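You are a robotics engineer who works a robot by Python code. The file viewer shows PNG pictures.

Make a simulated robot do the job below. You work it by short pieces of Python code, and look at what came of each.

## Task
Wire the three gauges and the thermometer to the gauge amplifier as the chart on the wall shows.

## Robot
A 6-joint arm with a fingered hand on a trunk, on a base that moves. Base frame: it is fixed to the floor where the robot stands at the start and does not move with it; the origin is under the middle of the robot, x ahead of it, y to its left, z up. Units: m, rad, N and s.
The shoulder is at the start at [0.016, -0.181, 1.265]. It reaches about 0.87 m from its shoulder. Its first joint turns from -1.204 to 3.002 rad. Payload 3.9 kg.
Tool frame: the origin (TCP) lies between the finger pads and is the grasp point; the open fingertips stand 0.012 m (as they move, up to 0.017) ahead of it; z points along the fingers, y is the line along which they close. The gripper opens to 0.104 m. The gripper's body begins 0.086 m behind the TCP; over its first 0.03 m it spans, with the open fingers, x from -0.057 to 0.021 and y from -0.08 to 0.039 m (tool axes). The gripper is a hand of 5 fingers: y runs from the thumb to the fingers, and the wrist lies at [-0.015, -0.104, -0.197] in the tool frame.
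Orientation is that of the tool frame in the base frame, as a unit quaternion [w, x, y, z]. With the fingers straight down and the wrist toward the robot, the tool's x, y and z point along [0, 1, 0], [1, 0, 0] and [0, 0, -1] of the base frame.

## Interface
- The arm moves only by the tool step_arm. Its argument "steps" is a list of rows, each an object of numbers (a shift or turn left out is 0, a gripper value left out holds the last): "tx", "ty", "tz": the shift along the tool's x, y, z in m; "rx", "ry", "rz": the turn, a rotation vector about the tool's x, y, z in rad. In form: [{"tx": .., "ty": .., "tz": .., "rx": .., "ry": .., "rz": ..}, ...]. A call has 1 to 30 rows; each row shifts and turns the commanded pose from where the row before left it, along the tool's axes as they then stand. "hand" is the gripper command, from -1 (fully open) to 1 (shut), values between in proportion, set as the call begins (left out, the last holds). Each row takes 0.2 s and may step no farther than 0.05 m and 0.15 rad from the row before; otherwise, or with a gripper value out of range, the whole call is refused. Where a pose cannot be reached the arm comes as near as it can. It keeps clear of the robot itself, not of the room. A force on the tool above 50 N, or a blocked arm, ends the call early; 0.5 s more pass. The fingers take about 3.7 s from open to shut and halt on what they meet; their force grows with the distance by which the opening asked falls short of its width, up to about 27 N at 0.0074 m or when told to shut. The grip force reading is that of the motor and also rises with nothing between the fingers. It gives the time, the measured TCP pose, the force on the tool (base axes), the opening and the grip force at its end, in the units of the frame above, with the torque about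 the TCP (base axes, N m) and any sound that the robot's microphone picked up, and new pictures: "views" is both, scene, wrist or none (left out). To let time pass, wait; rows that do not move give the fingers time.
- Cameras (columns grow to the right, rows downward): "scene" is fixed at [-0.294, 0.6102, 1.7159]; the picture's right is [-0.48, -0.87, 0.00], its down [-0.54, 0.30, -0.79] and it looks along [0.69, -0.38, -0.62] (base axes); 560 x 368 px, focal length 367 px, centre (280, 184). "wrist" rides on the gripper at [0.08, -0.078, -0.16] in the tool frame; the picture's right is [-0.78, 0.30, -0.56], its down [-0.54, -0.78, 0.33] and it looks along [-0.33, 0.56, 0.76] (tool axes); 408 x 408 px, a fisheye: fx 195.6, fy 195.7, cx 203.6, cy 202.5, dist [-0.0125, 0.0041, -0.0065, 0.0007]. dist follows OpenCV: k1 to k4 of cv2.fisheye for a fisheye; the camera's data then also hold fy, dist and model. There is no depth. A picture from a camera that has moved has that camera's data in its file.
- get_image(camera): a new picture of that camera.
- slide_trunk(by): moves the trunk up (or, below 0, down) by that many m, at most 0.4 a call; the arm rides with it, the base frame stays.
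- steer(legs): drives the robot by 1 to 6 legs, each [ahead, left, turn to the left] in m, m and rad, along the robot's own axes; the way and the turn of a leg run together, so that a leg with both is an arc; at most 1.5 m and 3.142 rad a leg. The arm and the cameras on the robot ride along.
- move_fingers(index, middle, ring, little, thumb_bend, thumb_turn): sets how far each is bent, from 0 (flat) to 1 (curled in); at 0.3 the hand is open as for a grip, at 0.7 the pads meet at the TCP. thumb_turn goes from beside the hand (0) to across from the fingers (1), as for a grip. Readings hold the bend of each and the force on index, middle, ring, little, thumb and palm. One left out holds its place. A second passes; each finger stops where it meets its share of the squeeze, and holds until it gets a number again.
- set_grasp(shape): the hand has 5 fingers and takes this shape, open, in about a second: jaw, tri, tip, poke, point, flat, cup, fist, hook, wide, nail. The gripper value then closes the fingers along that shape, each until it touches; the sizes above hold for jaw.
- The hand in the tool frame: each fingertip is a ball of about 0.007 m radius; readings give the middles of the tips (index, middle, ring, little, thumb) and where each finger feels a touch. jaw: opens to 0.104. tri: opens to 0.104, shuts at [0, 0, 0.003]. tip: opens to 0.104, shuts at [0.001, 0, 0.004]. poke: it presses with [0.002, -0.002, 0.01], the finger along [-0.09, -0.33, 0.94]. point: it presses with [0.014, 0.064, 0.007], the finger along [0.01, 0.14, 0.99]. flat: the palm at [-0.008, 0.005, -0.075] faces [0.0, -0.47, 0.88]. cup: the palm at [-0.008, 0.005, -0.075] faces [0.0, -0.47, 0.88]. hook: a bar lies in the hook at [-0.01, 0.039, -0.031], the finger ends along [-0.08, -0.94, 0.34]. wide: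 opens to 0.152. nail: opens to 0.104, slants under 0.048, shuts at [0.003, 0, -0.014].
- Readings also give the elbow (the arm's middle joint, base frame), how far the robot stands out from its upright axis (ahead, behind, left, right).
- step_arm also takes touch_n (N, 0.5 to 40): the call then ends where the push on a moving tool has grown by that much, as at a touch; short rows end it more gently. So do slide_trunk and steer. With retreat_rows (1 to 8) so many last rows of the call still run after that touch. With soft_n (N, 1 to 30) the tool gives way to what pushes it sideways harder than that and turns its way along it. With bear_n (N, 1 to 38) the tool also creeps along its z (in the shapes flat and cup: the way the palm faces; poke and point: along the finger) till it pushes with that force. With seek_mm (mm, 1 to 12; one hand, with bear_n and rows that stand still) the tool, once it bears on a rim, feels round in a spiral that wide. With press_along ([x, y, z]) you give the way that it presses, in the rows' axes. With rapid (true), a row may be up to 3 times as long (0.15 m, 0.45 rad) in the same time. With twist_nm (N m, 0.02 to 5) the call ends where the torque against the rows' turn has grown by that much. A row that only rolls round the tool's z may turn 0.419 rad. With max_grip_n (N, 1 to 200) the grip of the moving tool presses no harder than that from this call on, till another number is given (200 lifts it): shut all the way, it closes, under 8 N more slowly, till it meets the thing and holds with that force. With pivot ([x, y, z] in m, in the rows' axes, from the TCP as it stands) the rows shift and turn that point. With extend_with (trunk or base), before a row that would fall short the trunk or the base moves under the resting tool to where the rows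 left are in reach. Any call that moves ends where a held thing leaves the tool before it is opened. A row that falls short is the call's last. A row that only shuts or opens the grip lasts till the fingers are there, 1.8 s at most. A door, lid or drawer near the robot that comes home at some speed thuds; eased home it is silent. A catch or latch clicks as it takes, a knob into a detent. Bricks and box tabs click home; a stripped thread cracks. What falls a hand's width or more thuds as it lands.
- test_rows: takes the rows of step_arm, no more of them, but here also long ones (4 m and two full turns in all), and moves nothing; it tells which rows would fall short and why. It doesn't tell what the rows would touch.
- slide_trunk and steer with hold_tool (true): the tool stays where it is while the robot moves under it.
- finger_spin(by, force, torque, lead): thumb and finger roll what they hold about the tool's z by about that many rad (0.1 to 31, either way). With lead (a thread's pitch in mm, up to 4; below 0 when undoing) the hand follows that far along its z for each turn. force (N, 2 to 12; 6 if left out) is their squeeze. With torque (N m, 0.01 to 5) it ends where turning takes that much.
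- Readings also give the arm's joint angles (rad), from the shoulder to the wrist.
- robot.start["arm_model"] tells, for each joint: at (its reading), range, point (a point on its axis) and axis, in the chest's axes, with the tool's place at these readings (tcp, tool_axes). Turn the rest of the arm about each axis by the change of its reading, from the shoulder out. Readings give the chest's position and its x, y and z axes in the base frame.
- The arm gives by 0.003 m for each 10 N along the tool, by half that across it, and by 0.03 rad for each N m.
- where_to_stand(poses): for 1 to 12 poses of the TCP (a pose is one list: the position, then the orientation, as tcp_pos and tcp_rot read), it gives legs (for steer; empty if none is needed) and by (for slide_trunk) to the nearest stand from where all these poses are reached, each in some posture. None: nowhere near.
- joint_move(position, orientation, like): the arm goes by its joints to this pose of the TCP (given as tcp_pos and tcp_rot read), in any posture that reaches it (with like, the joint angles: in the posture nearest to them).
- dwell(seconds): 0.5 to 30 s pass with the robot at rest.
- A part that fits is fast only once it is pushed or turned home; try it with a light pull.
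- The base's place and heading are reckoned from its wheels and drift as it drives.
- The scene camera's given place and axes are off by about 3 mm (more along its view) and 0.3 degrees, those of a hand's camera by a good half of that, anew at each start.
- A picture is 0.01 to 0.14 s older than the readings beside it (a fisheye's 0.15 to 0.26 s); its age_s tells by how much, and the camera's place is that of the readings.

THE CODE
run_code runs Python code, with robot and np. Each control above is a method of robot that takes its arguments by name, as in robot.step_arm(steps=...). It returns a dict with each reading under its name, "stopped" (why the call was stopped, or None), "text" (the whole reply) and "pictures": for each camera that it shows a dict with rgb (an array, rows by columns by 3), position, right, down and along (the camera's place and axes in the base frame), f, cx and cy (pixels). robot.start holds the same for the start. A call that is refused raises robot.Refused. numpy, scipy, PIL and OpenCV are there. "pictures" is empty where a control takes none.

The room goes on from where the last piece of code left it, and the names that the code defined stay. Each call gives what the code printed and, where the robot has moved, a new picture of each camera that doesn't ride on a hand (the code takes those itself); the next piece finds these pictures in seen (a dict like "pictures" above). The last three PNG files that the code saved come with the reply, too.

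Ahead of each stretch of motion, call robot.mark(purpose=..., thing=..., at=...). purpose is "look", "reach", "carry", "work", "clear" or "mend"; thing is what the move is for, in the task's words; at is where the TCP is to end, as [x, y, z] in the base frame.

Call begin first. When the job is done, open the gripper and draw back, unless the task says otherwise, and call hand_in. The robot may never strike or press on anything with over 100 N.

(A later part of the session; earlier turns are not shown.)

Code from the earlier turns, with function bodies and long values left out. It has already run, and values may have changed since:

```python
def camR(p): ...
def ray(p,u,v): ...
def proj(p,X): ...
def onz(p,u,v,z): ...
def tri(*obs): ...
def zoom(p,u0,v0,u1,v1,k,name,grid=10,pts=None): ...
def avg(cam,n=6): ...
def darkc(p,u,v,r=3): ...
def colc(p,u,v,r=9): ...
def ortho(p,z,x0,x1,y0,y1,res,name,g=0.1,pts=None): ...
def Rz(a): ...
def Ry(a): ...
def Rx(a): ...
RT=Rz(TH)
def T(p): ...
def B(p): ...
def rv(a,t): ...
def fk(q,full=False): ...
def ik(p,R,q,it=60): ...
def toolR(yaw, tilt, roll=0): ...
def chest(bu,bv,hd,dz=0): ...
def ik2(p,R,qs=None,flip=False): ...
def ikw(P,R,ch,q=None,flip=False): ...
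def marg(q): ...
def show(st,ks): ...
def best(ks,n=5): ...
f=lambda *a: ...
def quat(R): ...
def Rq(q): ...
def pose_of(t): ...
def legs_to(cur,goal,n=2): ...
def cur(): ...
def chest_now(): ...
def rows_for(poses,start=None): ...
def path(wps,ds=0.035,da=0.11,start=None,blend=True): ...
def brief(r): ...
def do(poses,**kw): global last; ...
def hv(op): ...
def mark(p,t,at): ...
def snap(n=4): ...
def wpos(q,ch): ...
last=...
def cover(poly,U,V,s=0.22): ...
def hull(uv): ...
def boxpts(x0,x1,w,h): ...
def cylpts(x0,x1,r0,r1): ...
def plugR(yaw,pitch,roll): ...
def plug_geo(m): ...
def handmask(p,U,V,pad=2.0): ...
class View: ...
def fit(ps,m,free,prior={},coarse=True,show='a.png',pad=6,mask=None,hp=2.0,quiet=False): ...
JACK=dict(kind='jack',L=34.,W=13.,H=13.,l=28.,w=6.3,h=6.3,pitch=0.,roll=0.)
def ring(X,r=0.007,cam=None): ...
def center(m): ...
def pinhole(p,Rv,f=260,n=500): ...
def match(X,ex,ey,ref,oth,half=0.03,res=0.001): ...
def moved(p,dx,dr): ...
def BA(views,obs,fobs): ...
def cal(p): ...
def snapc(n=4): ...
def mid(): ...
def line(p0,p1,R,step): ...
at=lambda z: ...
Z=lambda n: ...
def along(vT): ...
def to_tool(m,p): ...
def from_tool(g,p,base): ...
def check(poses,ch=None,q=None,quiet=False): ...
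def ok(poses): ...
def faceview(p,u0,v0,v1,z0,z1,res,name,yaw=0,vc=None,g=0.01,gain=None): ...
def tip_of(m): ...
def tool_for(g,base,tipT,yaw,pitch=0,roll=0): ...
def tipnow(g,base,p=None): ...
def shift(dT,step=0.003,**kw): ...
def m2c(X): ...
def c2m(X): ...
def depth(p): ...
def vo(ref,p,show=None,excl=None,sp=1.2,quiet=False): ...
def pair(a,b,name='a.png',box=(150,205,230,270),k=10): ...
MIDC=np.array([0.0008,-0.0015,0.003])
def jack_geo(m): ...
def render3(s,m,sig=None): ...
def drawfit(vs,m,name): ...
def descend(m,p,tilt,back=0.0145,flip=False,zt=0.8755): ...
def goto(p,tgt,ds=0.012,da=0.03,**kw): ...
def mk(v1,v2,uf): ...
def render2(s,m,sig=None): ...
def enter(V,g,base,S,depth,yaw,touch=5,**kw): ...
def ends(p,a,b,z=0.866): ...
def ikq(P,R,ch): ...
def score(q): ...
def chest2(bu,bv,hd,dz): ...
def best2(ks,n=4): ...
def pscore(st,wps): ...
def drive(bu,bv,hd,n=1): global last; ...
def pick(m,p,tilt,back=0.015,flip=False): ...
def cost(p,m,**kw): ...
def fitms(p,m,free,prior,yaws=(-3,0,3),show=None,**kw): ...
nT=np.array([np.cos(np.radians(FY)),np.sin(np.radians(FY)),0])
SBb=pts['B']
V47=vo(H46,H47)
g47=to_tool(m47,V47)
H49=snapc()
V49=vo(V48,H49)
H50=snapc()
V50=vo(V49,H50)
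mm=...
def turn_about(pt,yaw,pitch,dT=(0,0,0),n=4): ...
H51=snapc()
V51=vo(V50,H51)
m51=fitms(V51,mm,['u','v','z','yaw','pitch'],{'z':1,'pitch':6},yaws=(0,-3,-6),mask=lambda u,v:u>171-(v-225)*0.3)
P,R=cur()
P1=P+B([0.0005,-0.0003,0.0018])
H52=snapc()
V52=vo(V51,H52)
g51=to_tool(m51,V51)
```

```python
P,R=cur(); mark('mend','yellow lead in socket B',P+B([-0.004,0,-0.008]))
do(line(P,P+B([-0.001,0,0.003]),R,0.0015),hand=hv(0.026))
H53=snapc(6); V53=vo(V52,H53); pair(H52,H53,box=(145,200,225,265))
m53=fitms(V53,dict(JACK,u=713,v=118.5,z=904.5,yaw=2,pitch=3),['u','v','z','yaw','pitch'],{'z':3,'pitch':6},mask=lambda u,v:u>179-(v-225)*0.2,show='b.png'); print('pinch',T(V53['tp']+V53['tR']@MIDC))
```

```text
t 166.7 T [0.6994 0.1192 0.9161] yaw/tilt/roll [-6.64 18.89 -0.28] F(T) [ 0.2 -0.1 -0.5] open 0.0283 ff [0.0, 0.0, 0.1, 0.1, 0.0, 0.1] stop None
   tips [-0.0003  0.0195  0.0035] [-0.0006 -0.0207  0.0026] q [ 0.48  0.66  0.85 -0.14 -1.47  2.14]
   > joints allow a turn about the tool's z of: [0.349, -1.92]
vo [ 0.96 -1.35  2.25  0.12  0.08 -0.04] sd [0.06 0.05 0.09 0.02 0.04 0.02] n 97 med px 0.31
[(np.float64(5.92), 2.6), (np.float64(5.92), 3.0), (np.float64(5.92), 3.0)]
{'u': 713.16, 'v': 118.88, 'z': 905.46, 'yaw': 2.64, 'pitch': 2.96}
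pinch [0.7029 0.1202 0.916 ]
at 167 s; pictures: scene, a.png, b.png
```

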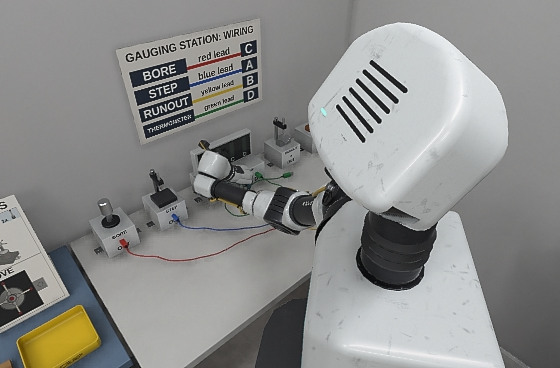

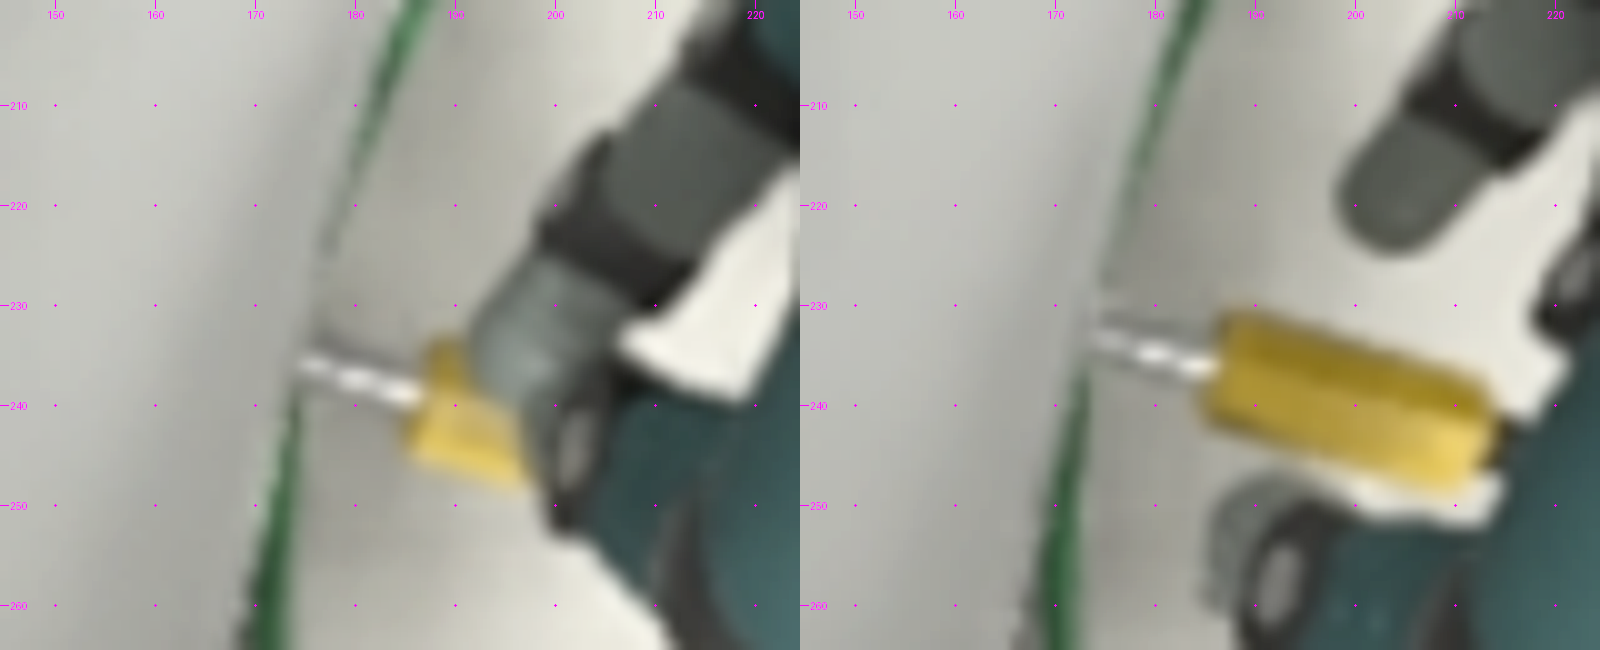

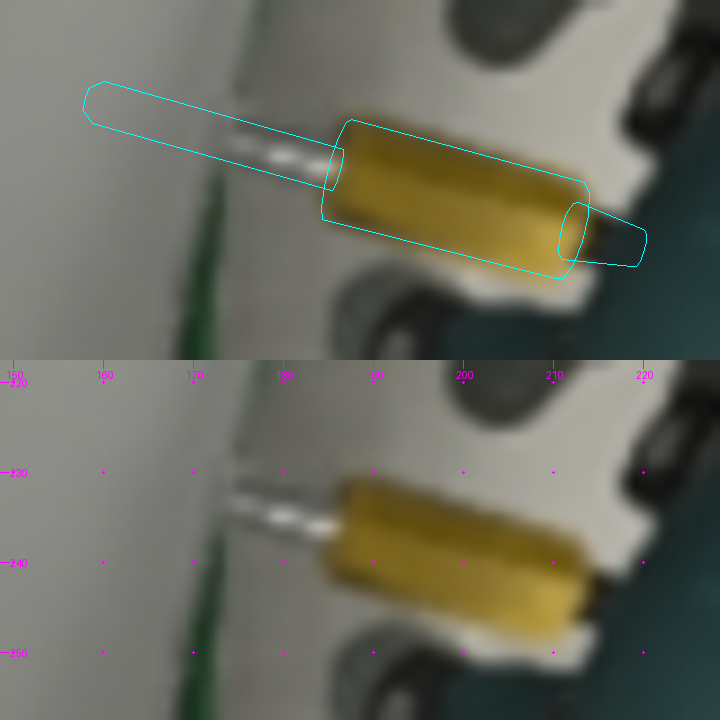

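```python
Rg=toolR(-2,18); G=B([.6955,.1181,.9045])
goto(V53,(G-Rg@MIDC,Rg),ds=0.005,da=0.04)
H54=snapc(4); V54=vo(V53,H54); print('pinch',T(V54['tp']+V54['tR']@MIDC))
m54=fit([V53,V54],m53,['u','v','z','yaw','pitch'],prior={'z':3,'pitch':4},coarse=False,mask=lambda u,v:u>179-(v-225)*0.2,show=None); g=to_tool(m54,V54); c=g[0]-g[1][:,0]*0.018;print('centre in tool',c)
if abs(c[1]+0.0015)<0.002 and abs(c[2]-0.003)<0.0025:
    do(Z(3),hand=1.0,max_grip_n=25); print(T(last['mean force'])); H55=snapc(2); pair(H54,H55,box=(145,200,225,265))
```

```text
t 168.0 T [0.6924 0.1164 0.9039] yaw/tilt/roll [-2.13 18.36 -0.17] F(T) [ 0.1  0.7 -0.2] open 0.0277 ff [0.1, 0.1, 0.0, 0.0, 0.1, 0.1] stop None
   tips [-0.0003  0.0195  0.0035] [-0.0006 -0.0207  0.0026] q [ 0.39  0.68  0.94 -0.09 -1.44  2.11]
   > joints allow a turn about the tool's z of: [0.524, -1.745]
vo [ 1.39 -0.15  3.46 -0.02  0.04 -0.66] sd [0.08 0.06 0.1  0.03 0.04 0.02] n 87 med px 0.47
pinch [0.696  0.118  0.9052]
{'u': '712.88±0.24', 'v': '118.74±0.55', 'z': '904.93±1.29', 'yaw': '1.87±0.99', 'pitch': '1.97±2.24'} rms 5.8
centre in tool [-0.0005 -0.0016  0.0035]
t 170.8 T [0.6926 0.1162 0.9035] yaw/tilt/roll [-2.15 18.26 -0.04] F(T) [ 0.2  1.8 -2. ] open 0.0076 ff [21.5, 0.1, 0.1, 0.0, 22.1, 0.0] stop None
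   tips [0.0007 0.0081 0.0024] [ 0.0002 -0.0112  0.0027] q [ 0.38  0.69  0.94 -0.09 -1.44  2.11]
   > mean force: [-0.12, 0.56, 0.02]
   > touch: [[0.0024, 0.0058, 0.0019], -, -, -, [0.0005, -0.0066, -0.0001]]
   > joints allow a turn about the tool's z of: [0.524, -1.745]
[0.0041 0.5727 0.02  ]
at 171 s; pictures: scene, a.png
```

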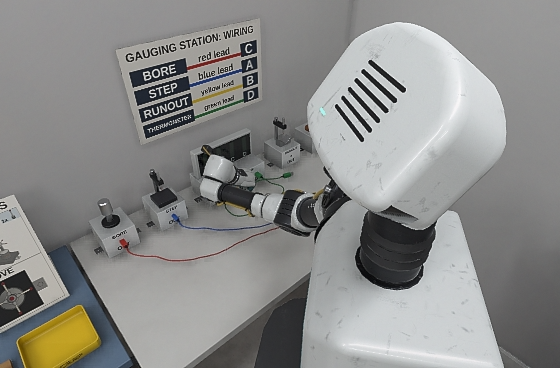

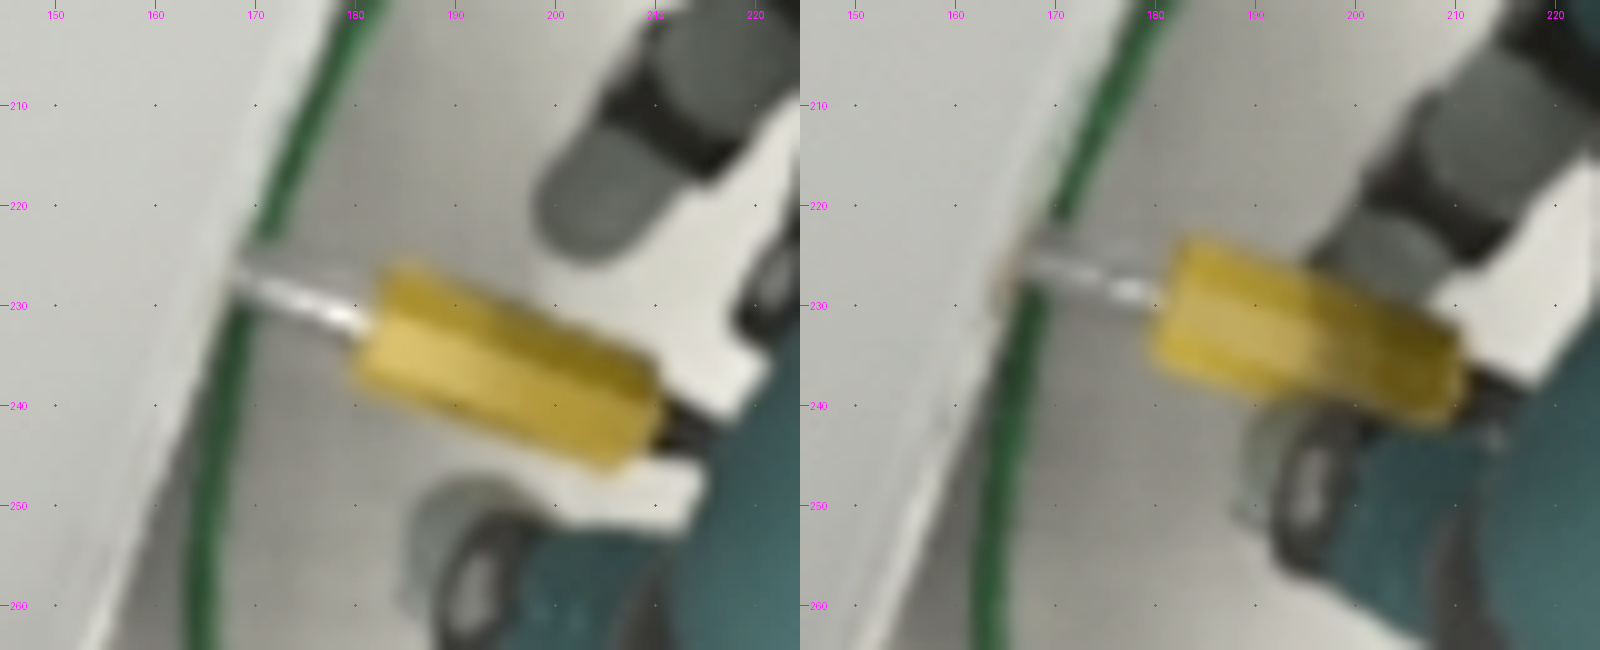

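```python
P,R=cur(); mark('work','yellow lead into socket B',P+B(nT)*0.015)
do(rows_for(line(P,P+B(nT)*0.024+B([0,0.0025,0]),R,0.0012))+Z(2),touch_n=17); print(T(last['wrist_torque']))
H56=snapc(); V56=vo(V54,H56); print('pinch',T(V56['tp']+V56['tR']@MIDC)); pair(H55,H56,box=(145,200,225,265))
```

```text
t 175.1 T [0.7048 0.1171 0.8942] yaw/tilt/roll [-2.99 17.07 -0.04] F(T) [-3.8  1.5 -0.8] open 0.0076 ff [18.9, 0.1, 0.1, 0.0, 20.6, 0.0] stop stopped in row 19: the force on the tool changed by as much as was asked; the commanded pose now lies on the row's line, as far along as the tool got
   tips [0.0024 0.0032 0.0015] [-0.0049 -0.0057 -0.0005] q [ 0.51  0.65  0.75 -0.15 -1.36  2.08]
   > touch: [[0.0031, 0.0048, -0.006], -, -, -, [-0.0012, -0.0049, -0.0082]]
   > joints allow a turn about the tool's z of: [0.175, -1.745]
   > stopped in row 19: the force on the tool changed by as much as was asked; the commanded pose now lies on the row's line, as far along as the tool got
[-0.0282 -0.0347 -0.11  ]
vo [ 0.78 -0.71  2.24  0.07  0.21  0.1 ] sd [0.07 0.05 0.09 0.03 0.04 0.03] n 79 med px 0.46
pinch [0.7066 0.1186 0.8937]
at 175 s; pictures: scene, a.png
```

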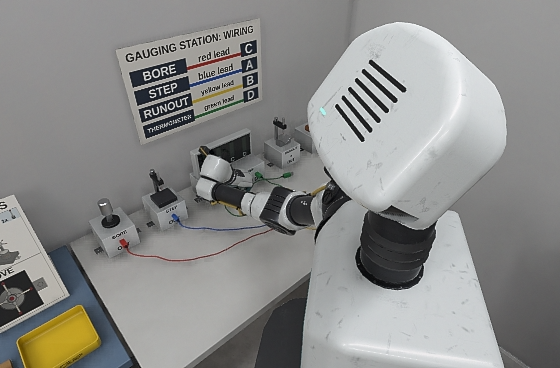

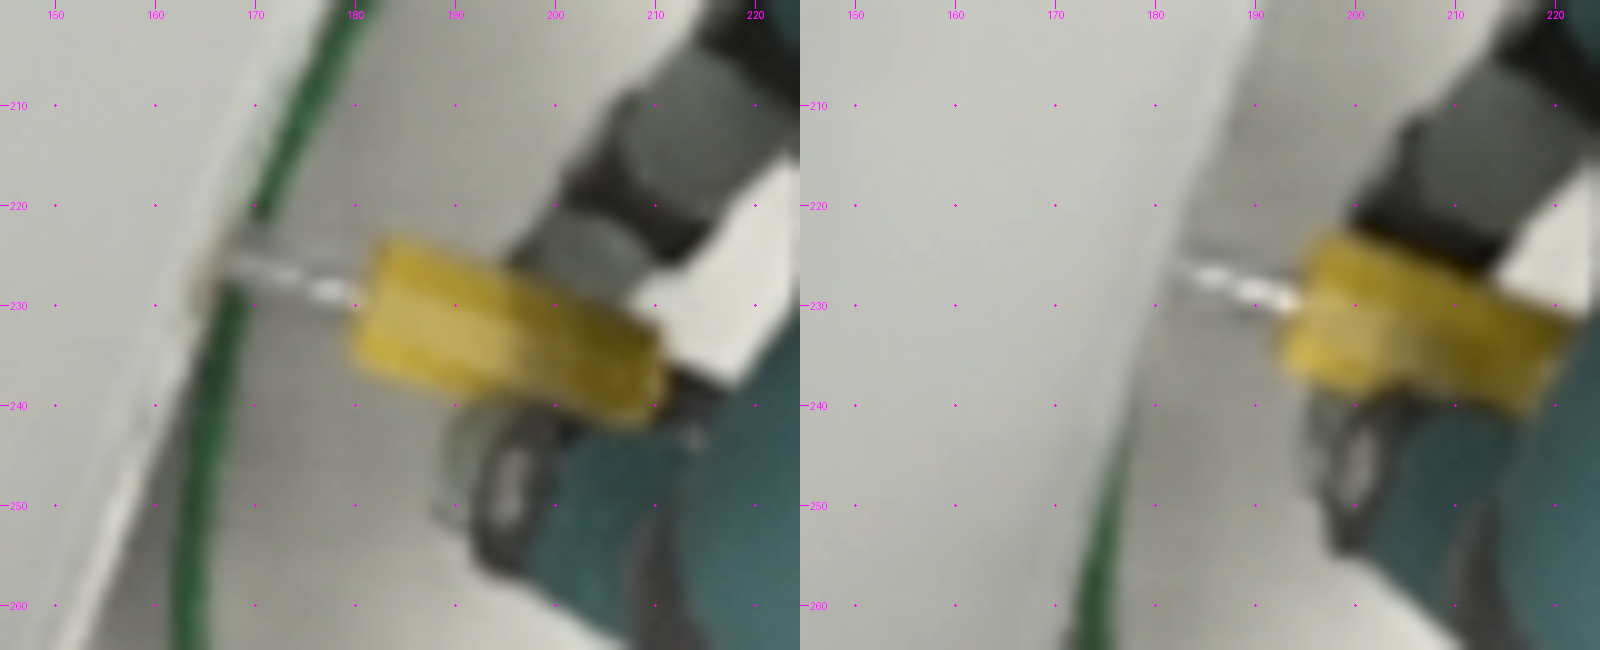

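```python
mark('mend','yellow lead in socket B',B([.673,.118,.907]))
do(Z(1),hand=hv(0.024))
H57=snapc(4); V57=vo(V54,H57); print('pinch',T(V57['tp']+V57['tR']@MIDC))
m57=fit([V57],m54,['u','v','z','yaw','pitch'],prior={'z':2,'pitch':4},coarse=False,mask=lambda u,v:u>185-(v-225)*0.2,show=None)
Rg=toolR(0,16); G=B([.6745,.1178,.9058])
goto(V57,(G-Rg@MIDC,Rg),ds=0.008,da=0.04)
H58=snapc(6); V58=vo(V54,H58); print('pinch',T(V58['tp']+V58['tR']@MIDC))
m58=fit([V57,V58],m57,['u','v','z','yaw','pitch'],prior={'z':3,'pitch':4},coarse=False,show=None); g=to_tool(m58,V58); print('rear in tool',g[0]-g[1][:,0]*0.0292)
pair(H57,H58,box=(135,195,225,265),k=9)
```

```text
t 177.4 T [0.7044 0.117  0.8937] yaw/tilt/roll [-2.99 17.07 -0.04] F(T) [-0.4 -0.1  0.3] open 0.0237 ff [0.0, 0.0, 0.1, 0.0, 0.1, 0.1] stop None
   tips [0.0005 0.0188 0.0037] [-0.0002 -0.0202  0.0025] q [ 0.51  0.65  0.74 -0.15 -1.36  2.08]
   > mean force: [-0.01, 0.3, -1.2]
   > joints allow a turn about the tool's z of: [0.175, -1.745]
vo [ 0.97 -0.49  2.21  0.08  0.3   0.07] sd [0.06 0.06 0.08 0.03 0.04 0.03] n 84 med px 0.52
pinch [0.7063 0.1189 0.8934]
{'u': '713.42±0.34', 'v': '119.56±0.78', 'z': '906.66±1.70', 'yaw': '1.90±1.32', 'pitch': '-1.94±2.73'} rms 5.7
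t 179.7 T [0.6739 0.1159 0.9071] yaw/tilt/roll [-0.23 16.56  0.19] F(T) [0.4 0.6 0.3] open 0.0237 ff [0.0, 0.0, 0.0, 0.0, 0.0, 0.1] stop None
   tips [0.0005 0.0188 0.0037] [-0.0002 -0.0202  0.0025] q [ 0.27  0.72  1.1  -0.01 -1.51  2.1 ]
   > joints allow a turn about the tool's z of: [0.698, -1.745]
vo [-1.2   0.01  2.28 -0.05 -0.03  0.16] sd [0.1  0.07 0.08 0.03 0.05 0.03] n 97 med px 0.61
pinch [0.6739 0.1187 0.9077]
{'u': '712.36±0.15', 'v': '119.70±0.44', 'z': '906.99±0.99', 'yaw': '1.75±0.73', 'pitch': '-2.74±1.61'} rms 7.8
rear in tool [ 0.01   -0.0016  0.005 ]
at 180 s; pictures: scene, a.png
```

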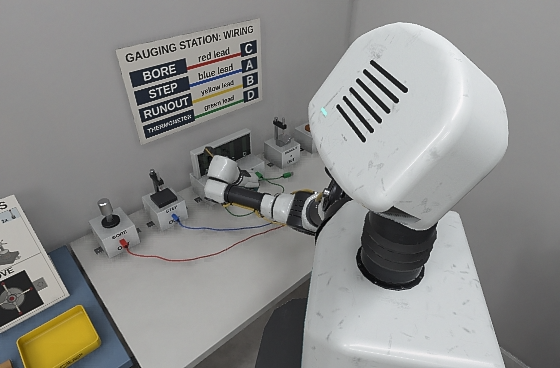

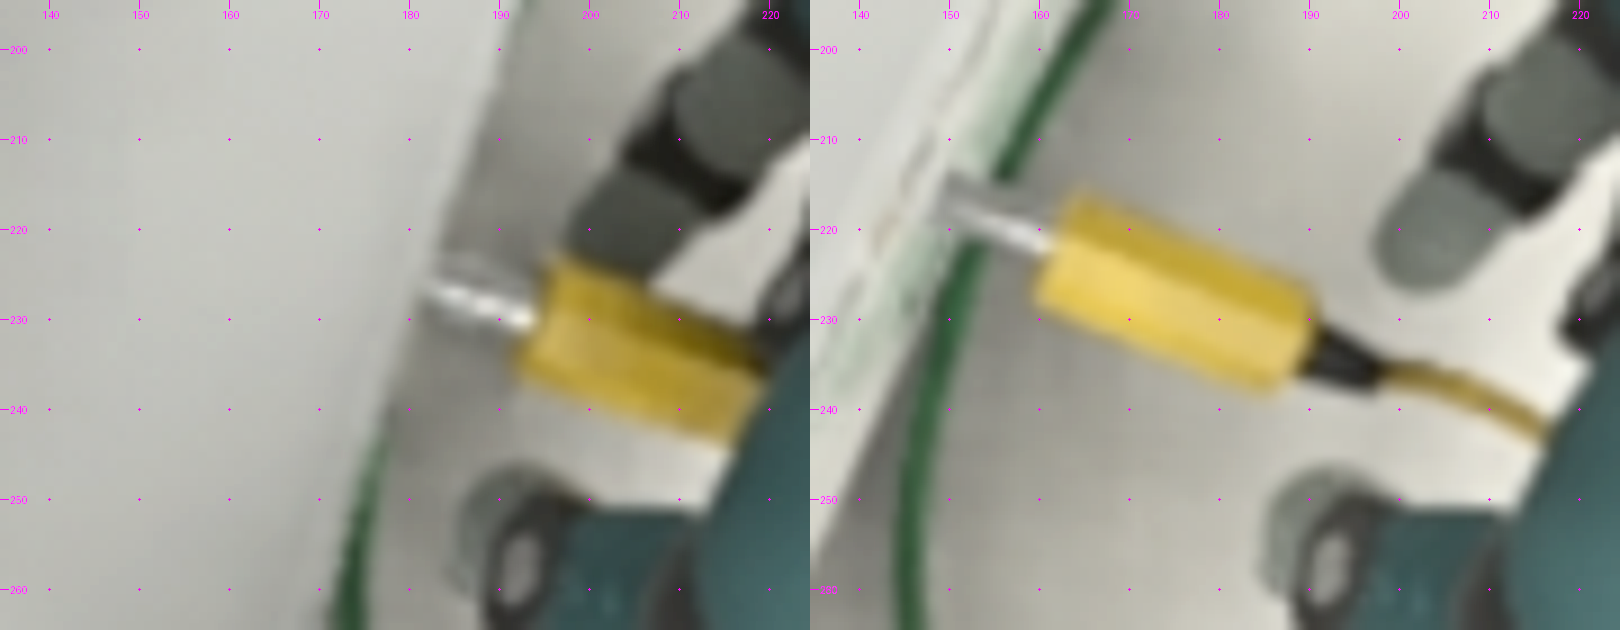

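```python
do(Z(2),hand=hv(0.002)); H59=snapc(2)
P,R=cur(); mark('work','yellow lead into socket B',P+B(nT)*0.019)
do(rows_for(line(P,P+B(nT)*0.014+B([0,0.0008,-0.0007]),R,0.0012))+Z(3),touch_n=16); print(T(last['wrist_torque']))
H60=snapc(4); V60=vo(V58,H60); print('pinch',T(V60['tp']+V60['tR']@MIDC)); pair(H59,H60,box=(135,195,225,265),k=9)
```

```text
t 181.7 T [0.6738 0.1157 0.9072] yaw/tilt/roll [-0.23 16.67  0.18] F(T) [-3.6 -0.9  2.4] open 0.0 ff [11.4, 0.1, 0.0, 0.0, 9.8, 0.0] stop None
   tips [0.0021 0.0047 0.0044] [-0.0005 -0.0093  0.0027] q [ 0.28  0.72  1.1  -0.01 -1.51  2.1 ]
   > mean force: [-0.6, -0.63, 1.0]
   > touch: [[0.0025, 0.0013, 0.006], -, -, -, [0.001, -0.0035, 0.0052]]
   > joints allow a turn about the tool's z of: [0.698, -1.745]
t 184.6 T [0.6765 0.1163 0.9101] yaw/tilt/roll [-0.07 16.07 -0.13] F(T) [-7.8 -1.   5.2] open 0.0 ff [10.9, 0.1, 0.1, 0.0, 7.0, 0.0] stop stopped in row 12: the force on the tool changed by as much as was asked; the commanded pose now lies on the row's line, as far along as the tool got
   tips [0.0021 0.0047 0.0044] [-0.0033 -0.0098  0.0034] q [ 0.32  0.71  1.04 -0.03 -1.5   2.07]
   > touch: [[0.0031, 0.0018, 0.0053], -, -, -, [-0.0034, -0.0055, 0.0064]]
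   > joints allow a turn about the tool's z of: [0.524, -1.745]
   > stopped in row 12: the force on the tool changed by as much as was asked; the commanded pose now lies on the row's line, as far along as the tool got
[-0.0542  0.0325 -0.03  ]
vo [ 0.44 -0.64  1.36 -0.06  0.19  0.06] sd [0.07 0.07 0.06 0.03 0.04 0.02] n 87 med px 0.43
pinch [0.679  0.1175 0.909 ]
at 185 s; pictures: scene, a.png
```

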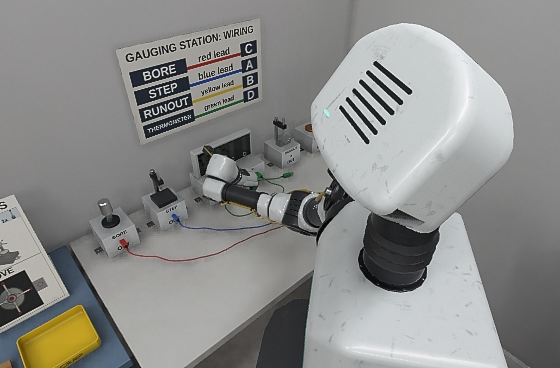

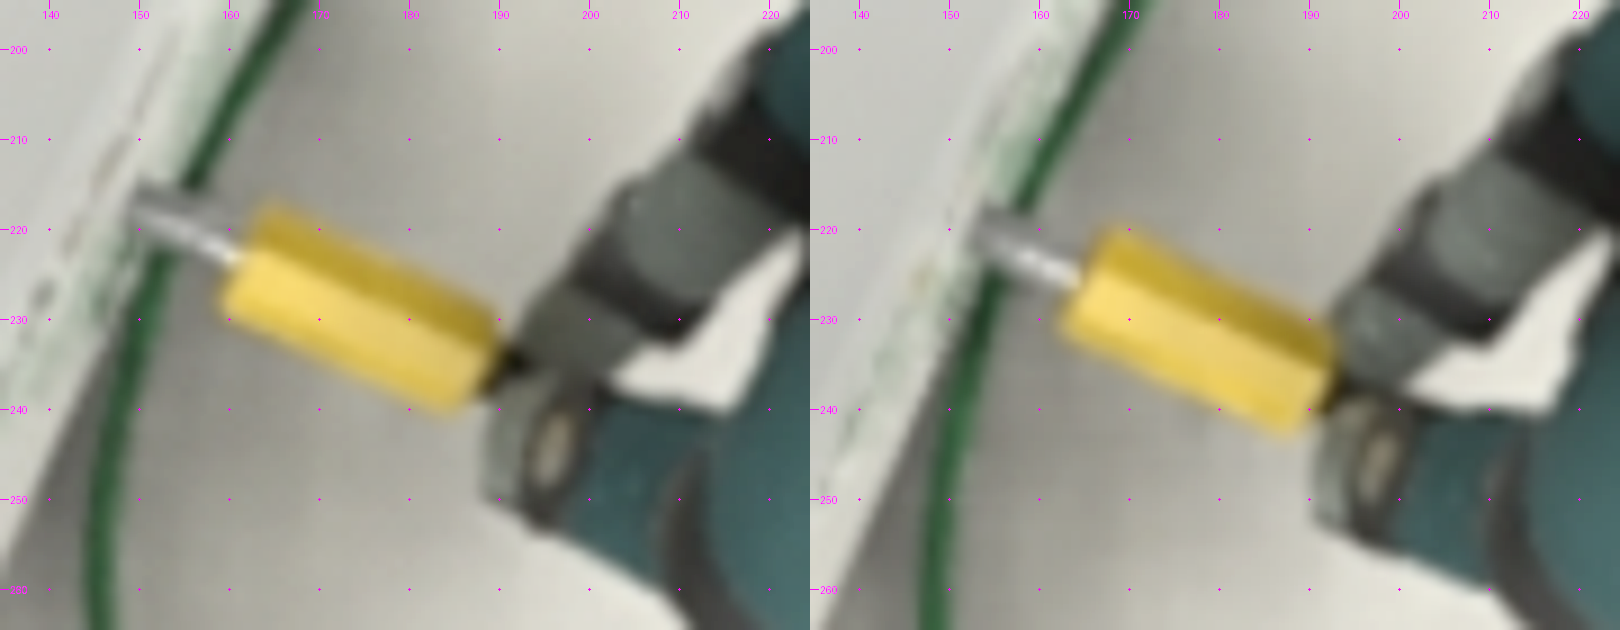

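```python
P,R=cur(); do(rows_for(line(P,P+B([-0.006,0,-0.001]),R,0.002))+Z(3),hand=hv(0.0055))
H61=snapc(4); V61=vo(V58,H61); print('pinch',T(V61['tp']+V61['tR']@MIDC))
m61=fit([V61],m58,['u','v','z','yaw','pitch'],prior={'z':1,'pitch':4},coarse=False,show=None); g=to_tool(m61,V61); print('rear in tool',g[0]-g[1][:,0]*0.0292)
pair(H58,H61,box=(135,195,225,265),k=9)
```

```text
t 186.7 T [0.6755 0.1169 0.9076] yaw/tilt/roll [ 0.41 16.76 -0.16] F(T) [-0.7 -0.1 -0.7] open 0.0063 ff [0.0, 0.0, 0.1, 0.1, 0.1, 0.0] stop None
   tips [0.0008 0.0097 0.0045] [ 0.0003 -0.0112  0.0027] q [ 0.28  0.72  1.1  -0.02 -1.5   2.09]
   > mean force: [-0.04, 0.04, -0.24]
   > joints allow a turn about the tool's z of: [0.698, -1.745]
vo [-1.67  0.44  1.89  0.06  0.07  0.05] sd [0.06 0.06 0.05 0.02 0.04 0.02] n 99 med px 0.22
pinch [0.6754 0.1192 0.9072]
{'u': '712.45±0.23', 'v': '120.13±0.38', 'z': '906.77±0.83', 'yaw': '-0.53±1.14', 'pitch': '-5.30±2.45'} rms 8.3
rear in tool [ 0.0091 -0.0027  0.0031]
at 187 s; pictures: scene, a.png
```

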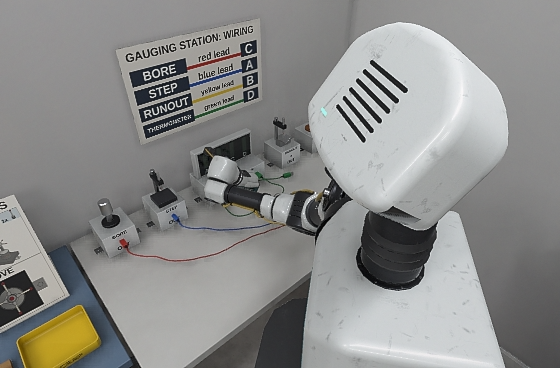

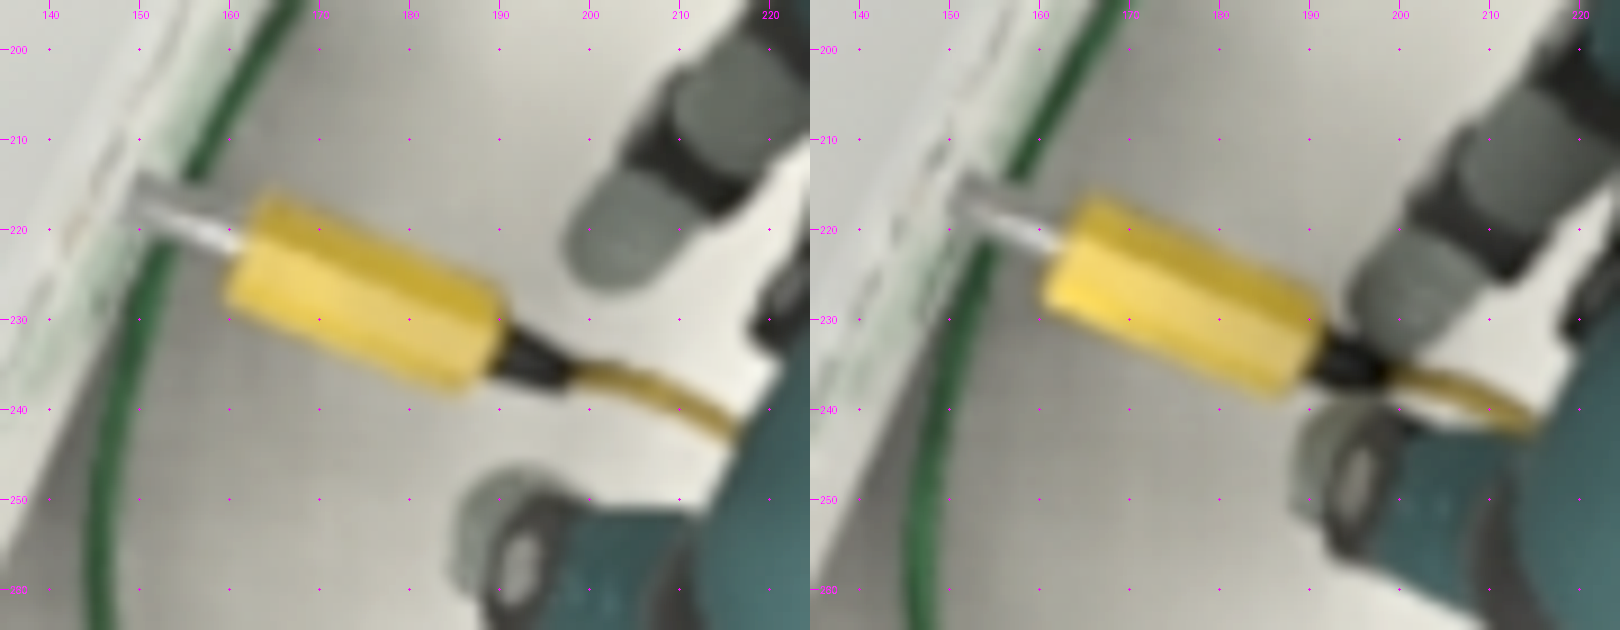

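```python
def push_stage(fw,side=(0,0),touch=14):
    P,R=cur(); r=do(rows_for(line(P,P+B(nT)*fw+B([0,side[0],side[1]]),R,0.0015))+Z(3),touch_n=touch)
    F=T(r.get('mean force',r['force'])); print('   F',np.round(F,1),'tq',np.round(T(r['wrist_torque']),2)); return F
F=push_stage(0.009,(0.0016,0))
H62=snapc(2); V62=vo(V58,H62); print('pinch',T(V62['tp']+V62['tR']@MIDC))
F=push_stage(0.005,(np.clip(F[1]*0.0003,-.001,.001),np.clip(F[2]*0.0003,-.001,.001)))
H63=snapc(2); V63=vo(V58,H63); print('pinch',T(V63['tp']+V63['tR']@MIDC)); pair(H62,H63,box=(135,195,225,265),k=9)
```

```text
t 189.1 T [0.6822 0.1177 0.9079] yaw/tilt/roll [ 0.41 16.65 -0.15] F(T) [-3.1 -1.   0.7] open 0.0074 ff [2.1, 0.0, 0.0, 0.1, 2.4, 0.1] stop None
   tips [0.0007 0.0108 0.004 ] [-0.001  -0.011   0.0028] q [ 0.32  0.7   1.03 -0.04 -1.48  2.07]
   > mean force: [-3.38, -1.01, 0.15]
   > touch: [[0.0042, 0.0059, 0.0051], -, -, -, [0.0038, -0.0067, 0.0039]]
   > joints allow a turn about the tool's z of: [0.524, -1.745]
   F [-3.5 -0.3  0.2] tq [-0.02 -0.03 -0.02]
vo [-0.48  0.29  1.58  0.01  0.1   0.03] sd [0.06 0.07 0.06 0.03 0.04 0.02] n 93 med px 0.37
pinch [0.6827 0.1198 0.9068]
t 191.0 T [0.6835 0.1187 0.9068] yaw/tilt/roll [ 0.41 16.4  -0.24] F(T) [-8.8  0.4 -0.2] open 0.0063 ff [4.7, 0.0, 0.0, 0.1, 6.1, 0.1] stop None
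   tips [0.0007 0.0099 0.0038] [-0.001  -0.011   0.0028] q [ 0.35  0.7   1.   -0.05 -1.47  2.06]
   > mean force: [-8.44, -2.16, 1.13]
   > touch: [[0.0029, 0.0065, 0.0054], -, -, -, [0.003, -0.0069, 0.0043]]
   > joints allow a turn about the tool's z of: [0.524, -1.745]
   F [-8.7 -0.3  1.1] tq [0.01 0.04 0.01]
vo [-0.04 -1.4   2.43  0.04  0.04  0.06] sd [0.07 0.07 0.06 0.03 0.04 0.02] n 91 med px 0.35
pinch [0.6851 0.1196 0.9071]
at 191 s; pictures: scene, a.png
```

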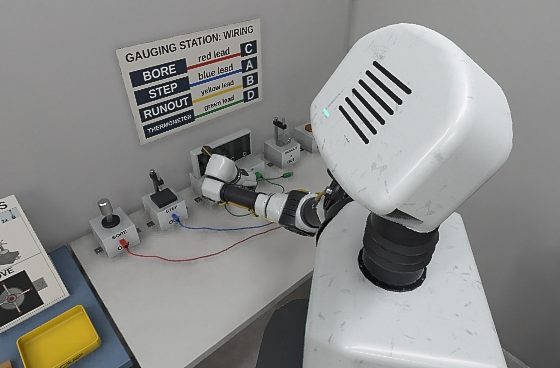

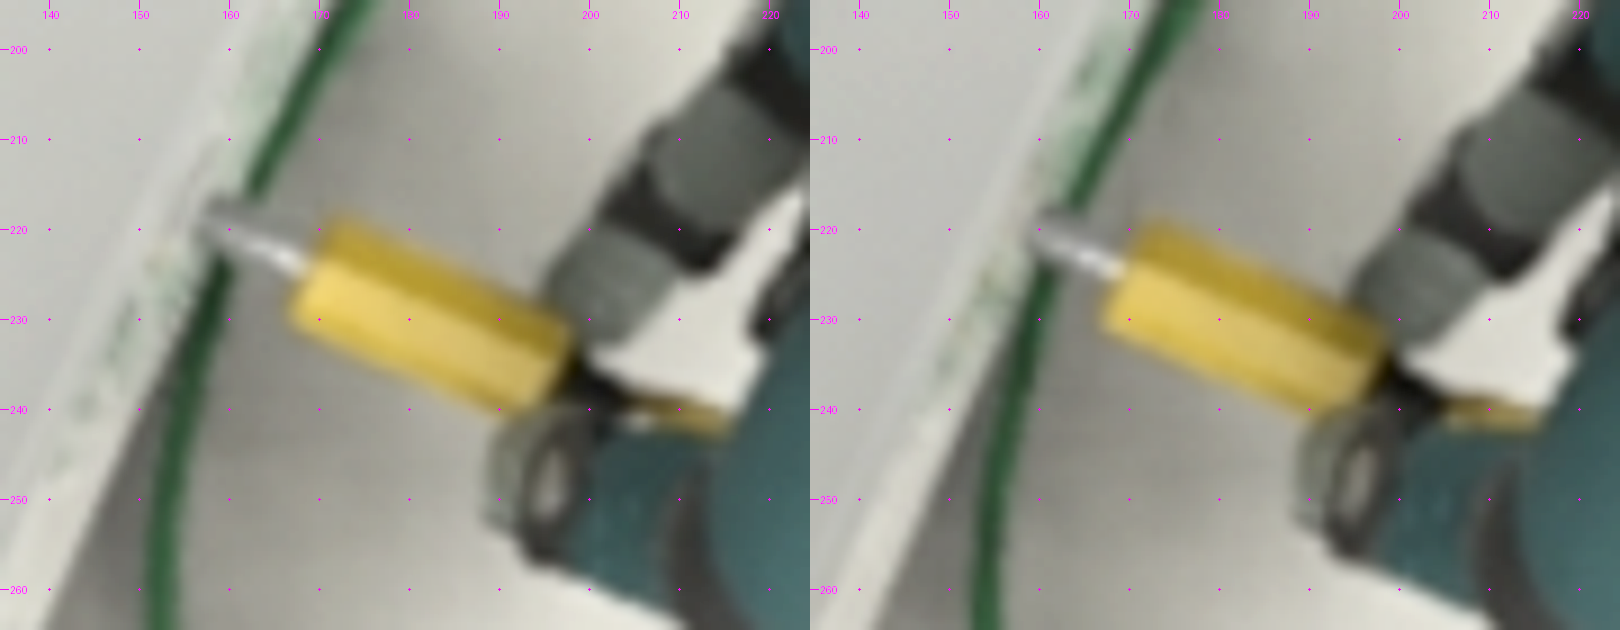

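```python
F=push_stage(0.016,(0.0002,0.0005),touch=9)
H64=snapc(4); V64=vo(V63,H64); print('pinch',T(V64['tp']+V64['tR']@MIDC)); pair(H63,H64,box=(135,195,225,265),k=9)
```

```text
t 194.4 T [0.7032 0.118  0.9077] yaw/tilt/roll [ 0.42 16.64 -0.27] F(T) [-1.9  0.5  0.4] open 0.0063 ff [8.1, 0.0, 0.0, 0.0, 8.2, 0.0] stop None
   tips [0.0001 0.0121 0.0049] [ 0.0059 -0.012   0.0029] q [ 0.45  0.68  0.86 -0.11 -1.4   2.03]
   > mean force: [-5.36, -1.01, 0.42]
   > touch: [[0.0013, 0.0073, 0.0051], -, -, -, [0.0047, -0.0065, 0.0037]]
   > joints allow a turn about the tool's z of: [0.349, -1.745]
   > heard: snap
   F [-5.5  0.2  0.4] tq [0.   0.01 0.01]
vo [-0.04 -0.06  1.65  0.14  0.21  0.13] sd [0.07 0.07 0.09 0.03 0.04 0.03] n 87 med px 0.46
pinch [0.7046 0.1204 0.9073]
at 194 s; pictures: scene, a.png
```

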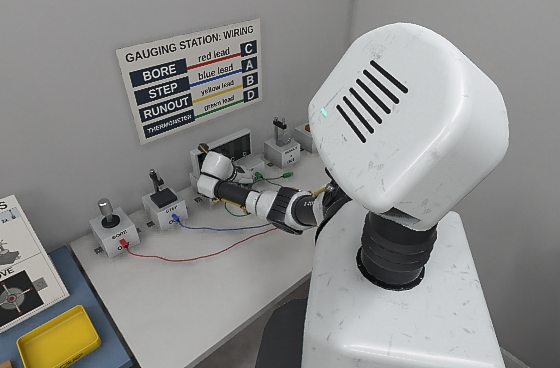

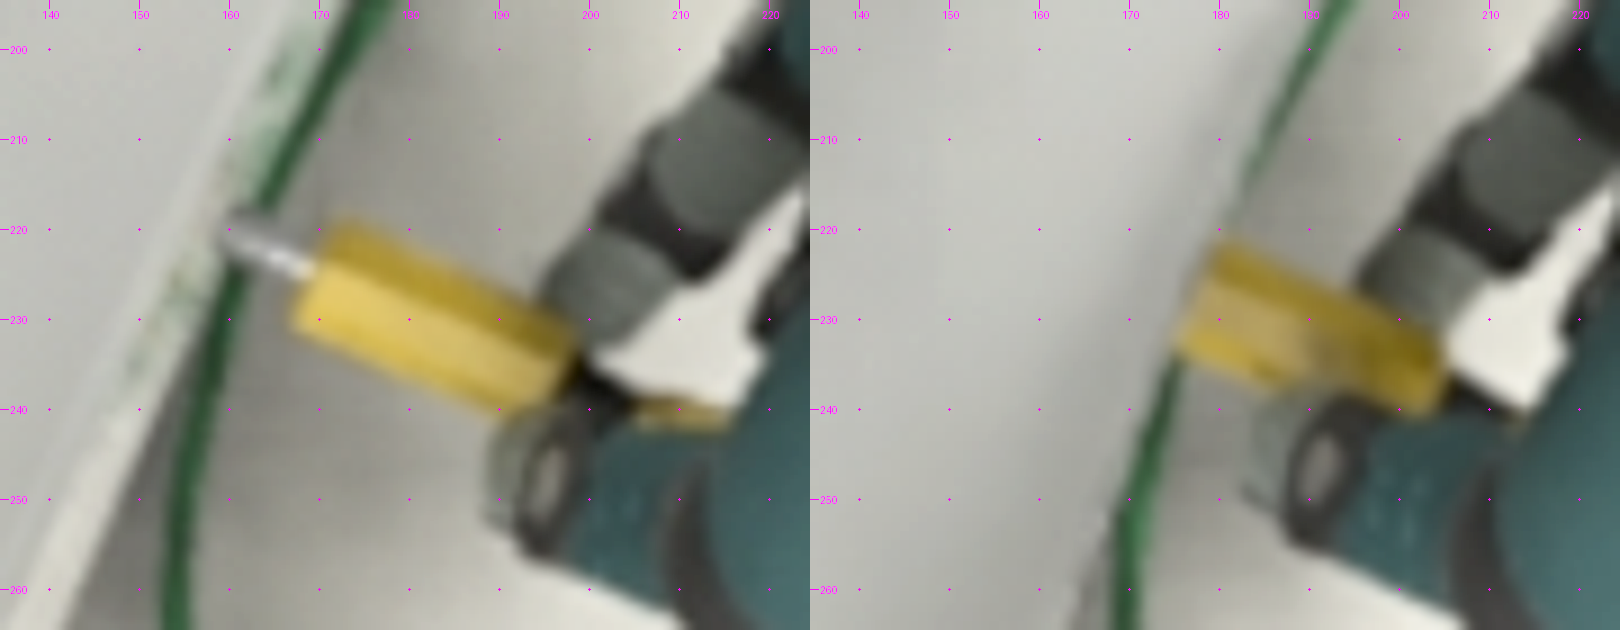

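```python
V64=vo(V47,H64)
m64=fit([V64],dict(m61,u=726,pitch=0,yaw=1),['u','v','z','yaw'],prior={'z':1},coarse=False,show=None,mask=lambda u,v:u>184-(v-225)*0.3); print(T(V64['position']))
zoom(H64,160,205,215,255,20,'a.png',grid=5)
```

```text
vo [-0.11 -0.04  1.64  0.16  0.19  0.09] sd [0.1  0.07 0.1  0.04 0.04 0.03] n 73 med px 0.61
{'u': '727.40±0.40', 'v': '119.13±0.66', 'z': '907.11±0.99', 'yaw': '-0.54±0.96'} rms 8.0
[0.7336 0.1993 1.0855]
at 194 s; pictures: a.png
```

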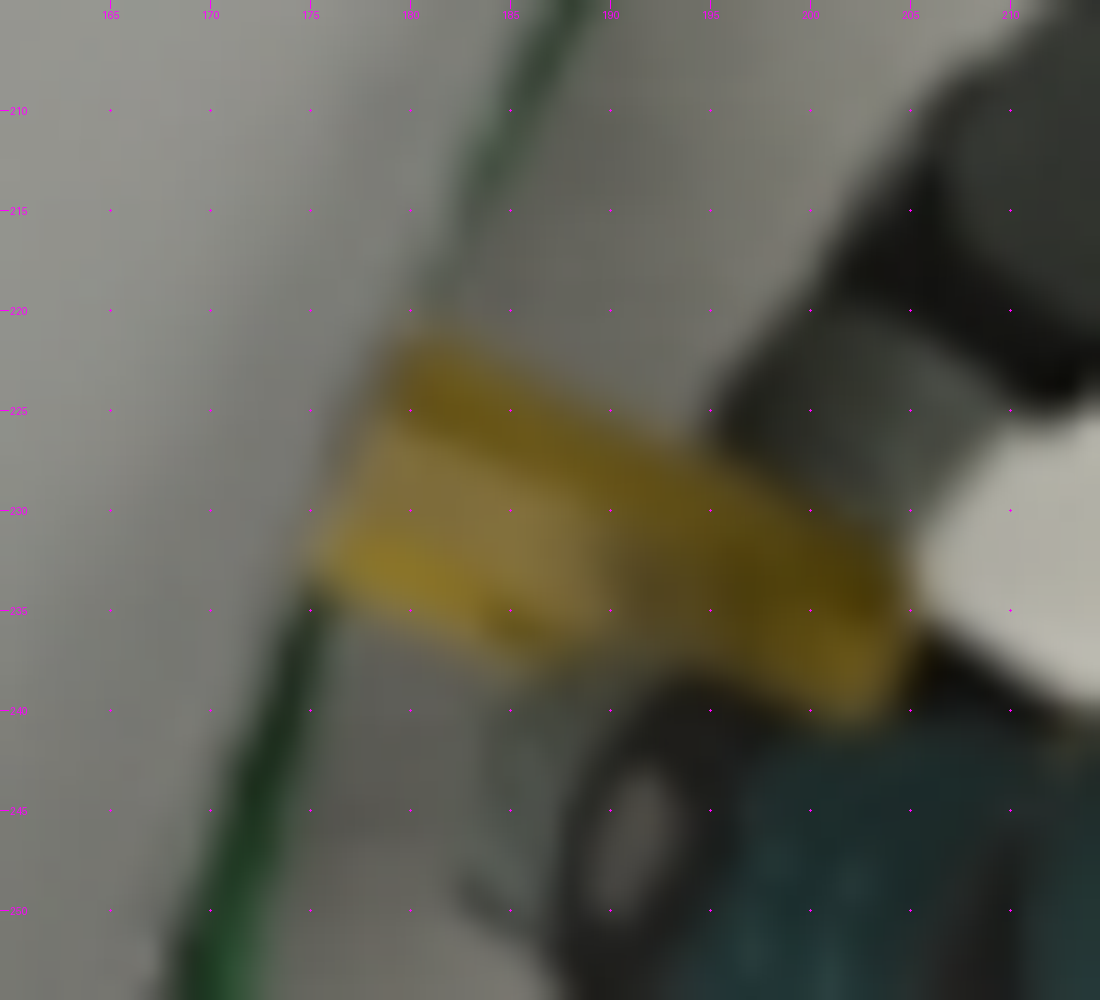

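```python
P,R=cur(); do(rows_for(line(P,P-B(nT)*0.0025,R,0.0015))+Z(2))
mark('clear','yellow lead',B([.64,.16,.95]))
do(Z(1),hand=hv(0.026))
P,R=cur(); ps_=path([(P+B([-0.010,0,0.022]),R),(B([.64,.16,.945]),toolR(18,12))],ds=0.02)
if ok(ps_):
    do(ps_); H65=snapc(4); c=proj(H65,B(SBb)).astype(int); zoom(H65,c[0]-30,c[1]-70,c[0]+90,c[1]+40,9,'a.png'); zoom(H65,0,0,408,408,3,'w.png',grid=0)
```

```text
t 195.7 T [0.7033 0.117  0.9084] yaw/tilt/roll [ 0.31 16.75 -0.26] F(T) [3.2 0.6 0.2] open 0.0041 ff [10.0, 0.0, 0.0, 0.0, 10.3, 0.0] stop None
   tips [0.0014 0.011  0.005 ] [ 0.0005 -0.0123  0.0042] q [ 0.44  0.68  0.88 -0.1  -1.41  2.03]
   > mean force: [2.45, 1.15, 0.0]
   > touch: [[-0.0004, 0.0073, 0.0051], -, -, -, [0.0001, -0.0076, 0.0037]]
   > joints allow a turn about the tool's z of: [0.349, -1.745]
t 196.9 T [0.7019 0.1181 0.907 ] yaw/tilt/roll [ 0.41 16.76 -0.16] F(T) [-1.4  0.6  0.5] open 0.0227 ff [1.1, 0.1, 0.0, 0.0, 2.2, 0.1] stop None
   tips [0.0016 0.0129 0.0025] [-0.0006 -0.0134  0.0012] q [ 0.44  0.68  0.88 -0.1  -1.41  2.03]
   > mean force: [1.14, 0.35, -0.49]
   > touch: [[0.0004, 0.0063, 0.0018], -, -, -, [-0.0006, -0.0056, 0.0013]]
   > joints allow a turn about the tool's z of: [0.349, -1.745]
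err 0.0000 min [ 0.05  0.69  0.9  -0.08 -1.6   1.94] max [ 0.42  0.83  1.5   0.16 -1.42  2.04] end [ 0.05  0.83  1.5   0.16 -1.6   1.94] step 0.14
every row is in reach
t 199.0 T [0.6388 0.1609 0.9458] yaw/tilt/roll [17.92 11.89 -0.02] F(T) [-0.4  0.3  0.3] open 0.0264 ff [0.1, 0.1, 0.0, 0.0, 0.1, 0.1] stop None
   tips [-0.0003  0.0202  0.004 ] [ 0.0001 -0.0211  0.0027] q [ 0.05  0.83  1.52  0.15 -1.62  1.95]
   > joints allow a turn about the tool's z of: [1.571, -0.698]
at 199 s; pictures: scene, a.png, w.png
```

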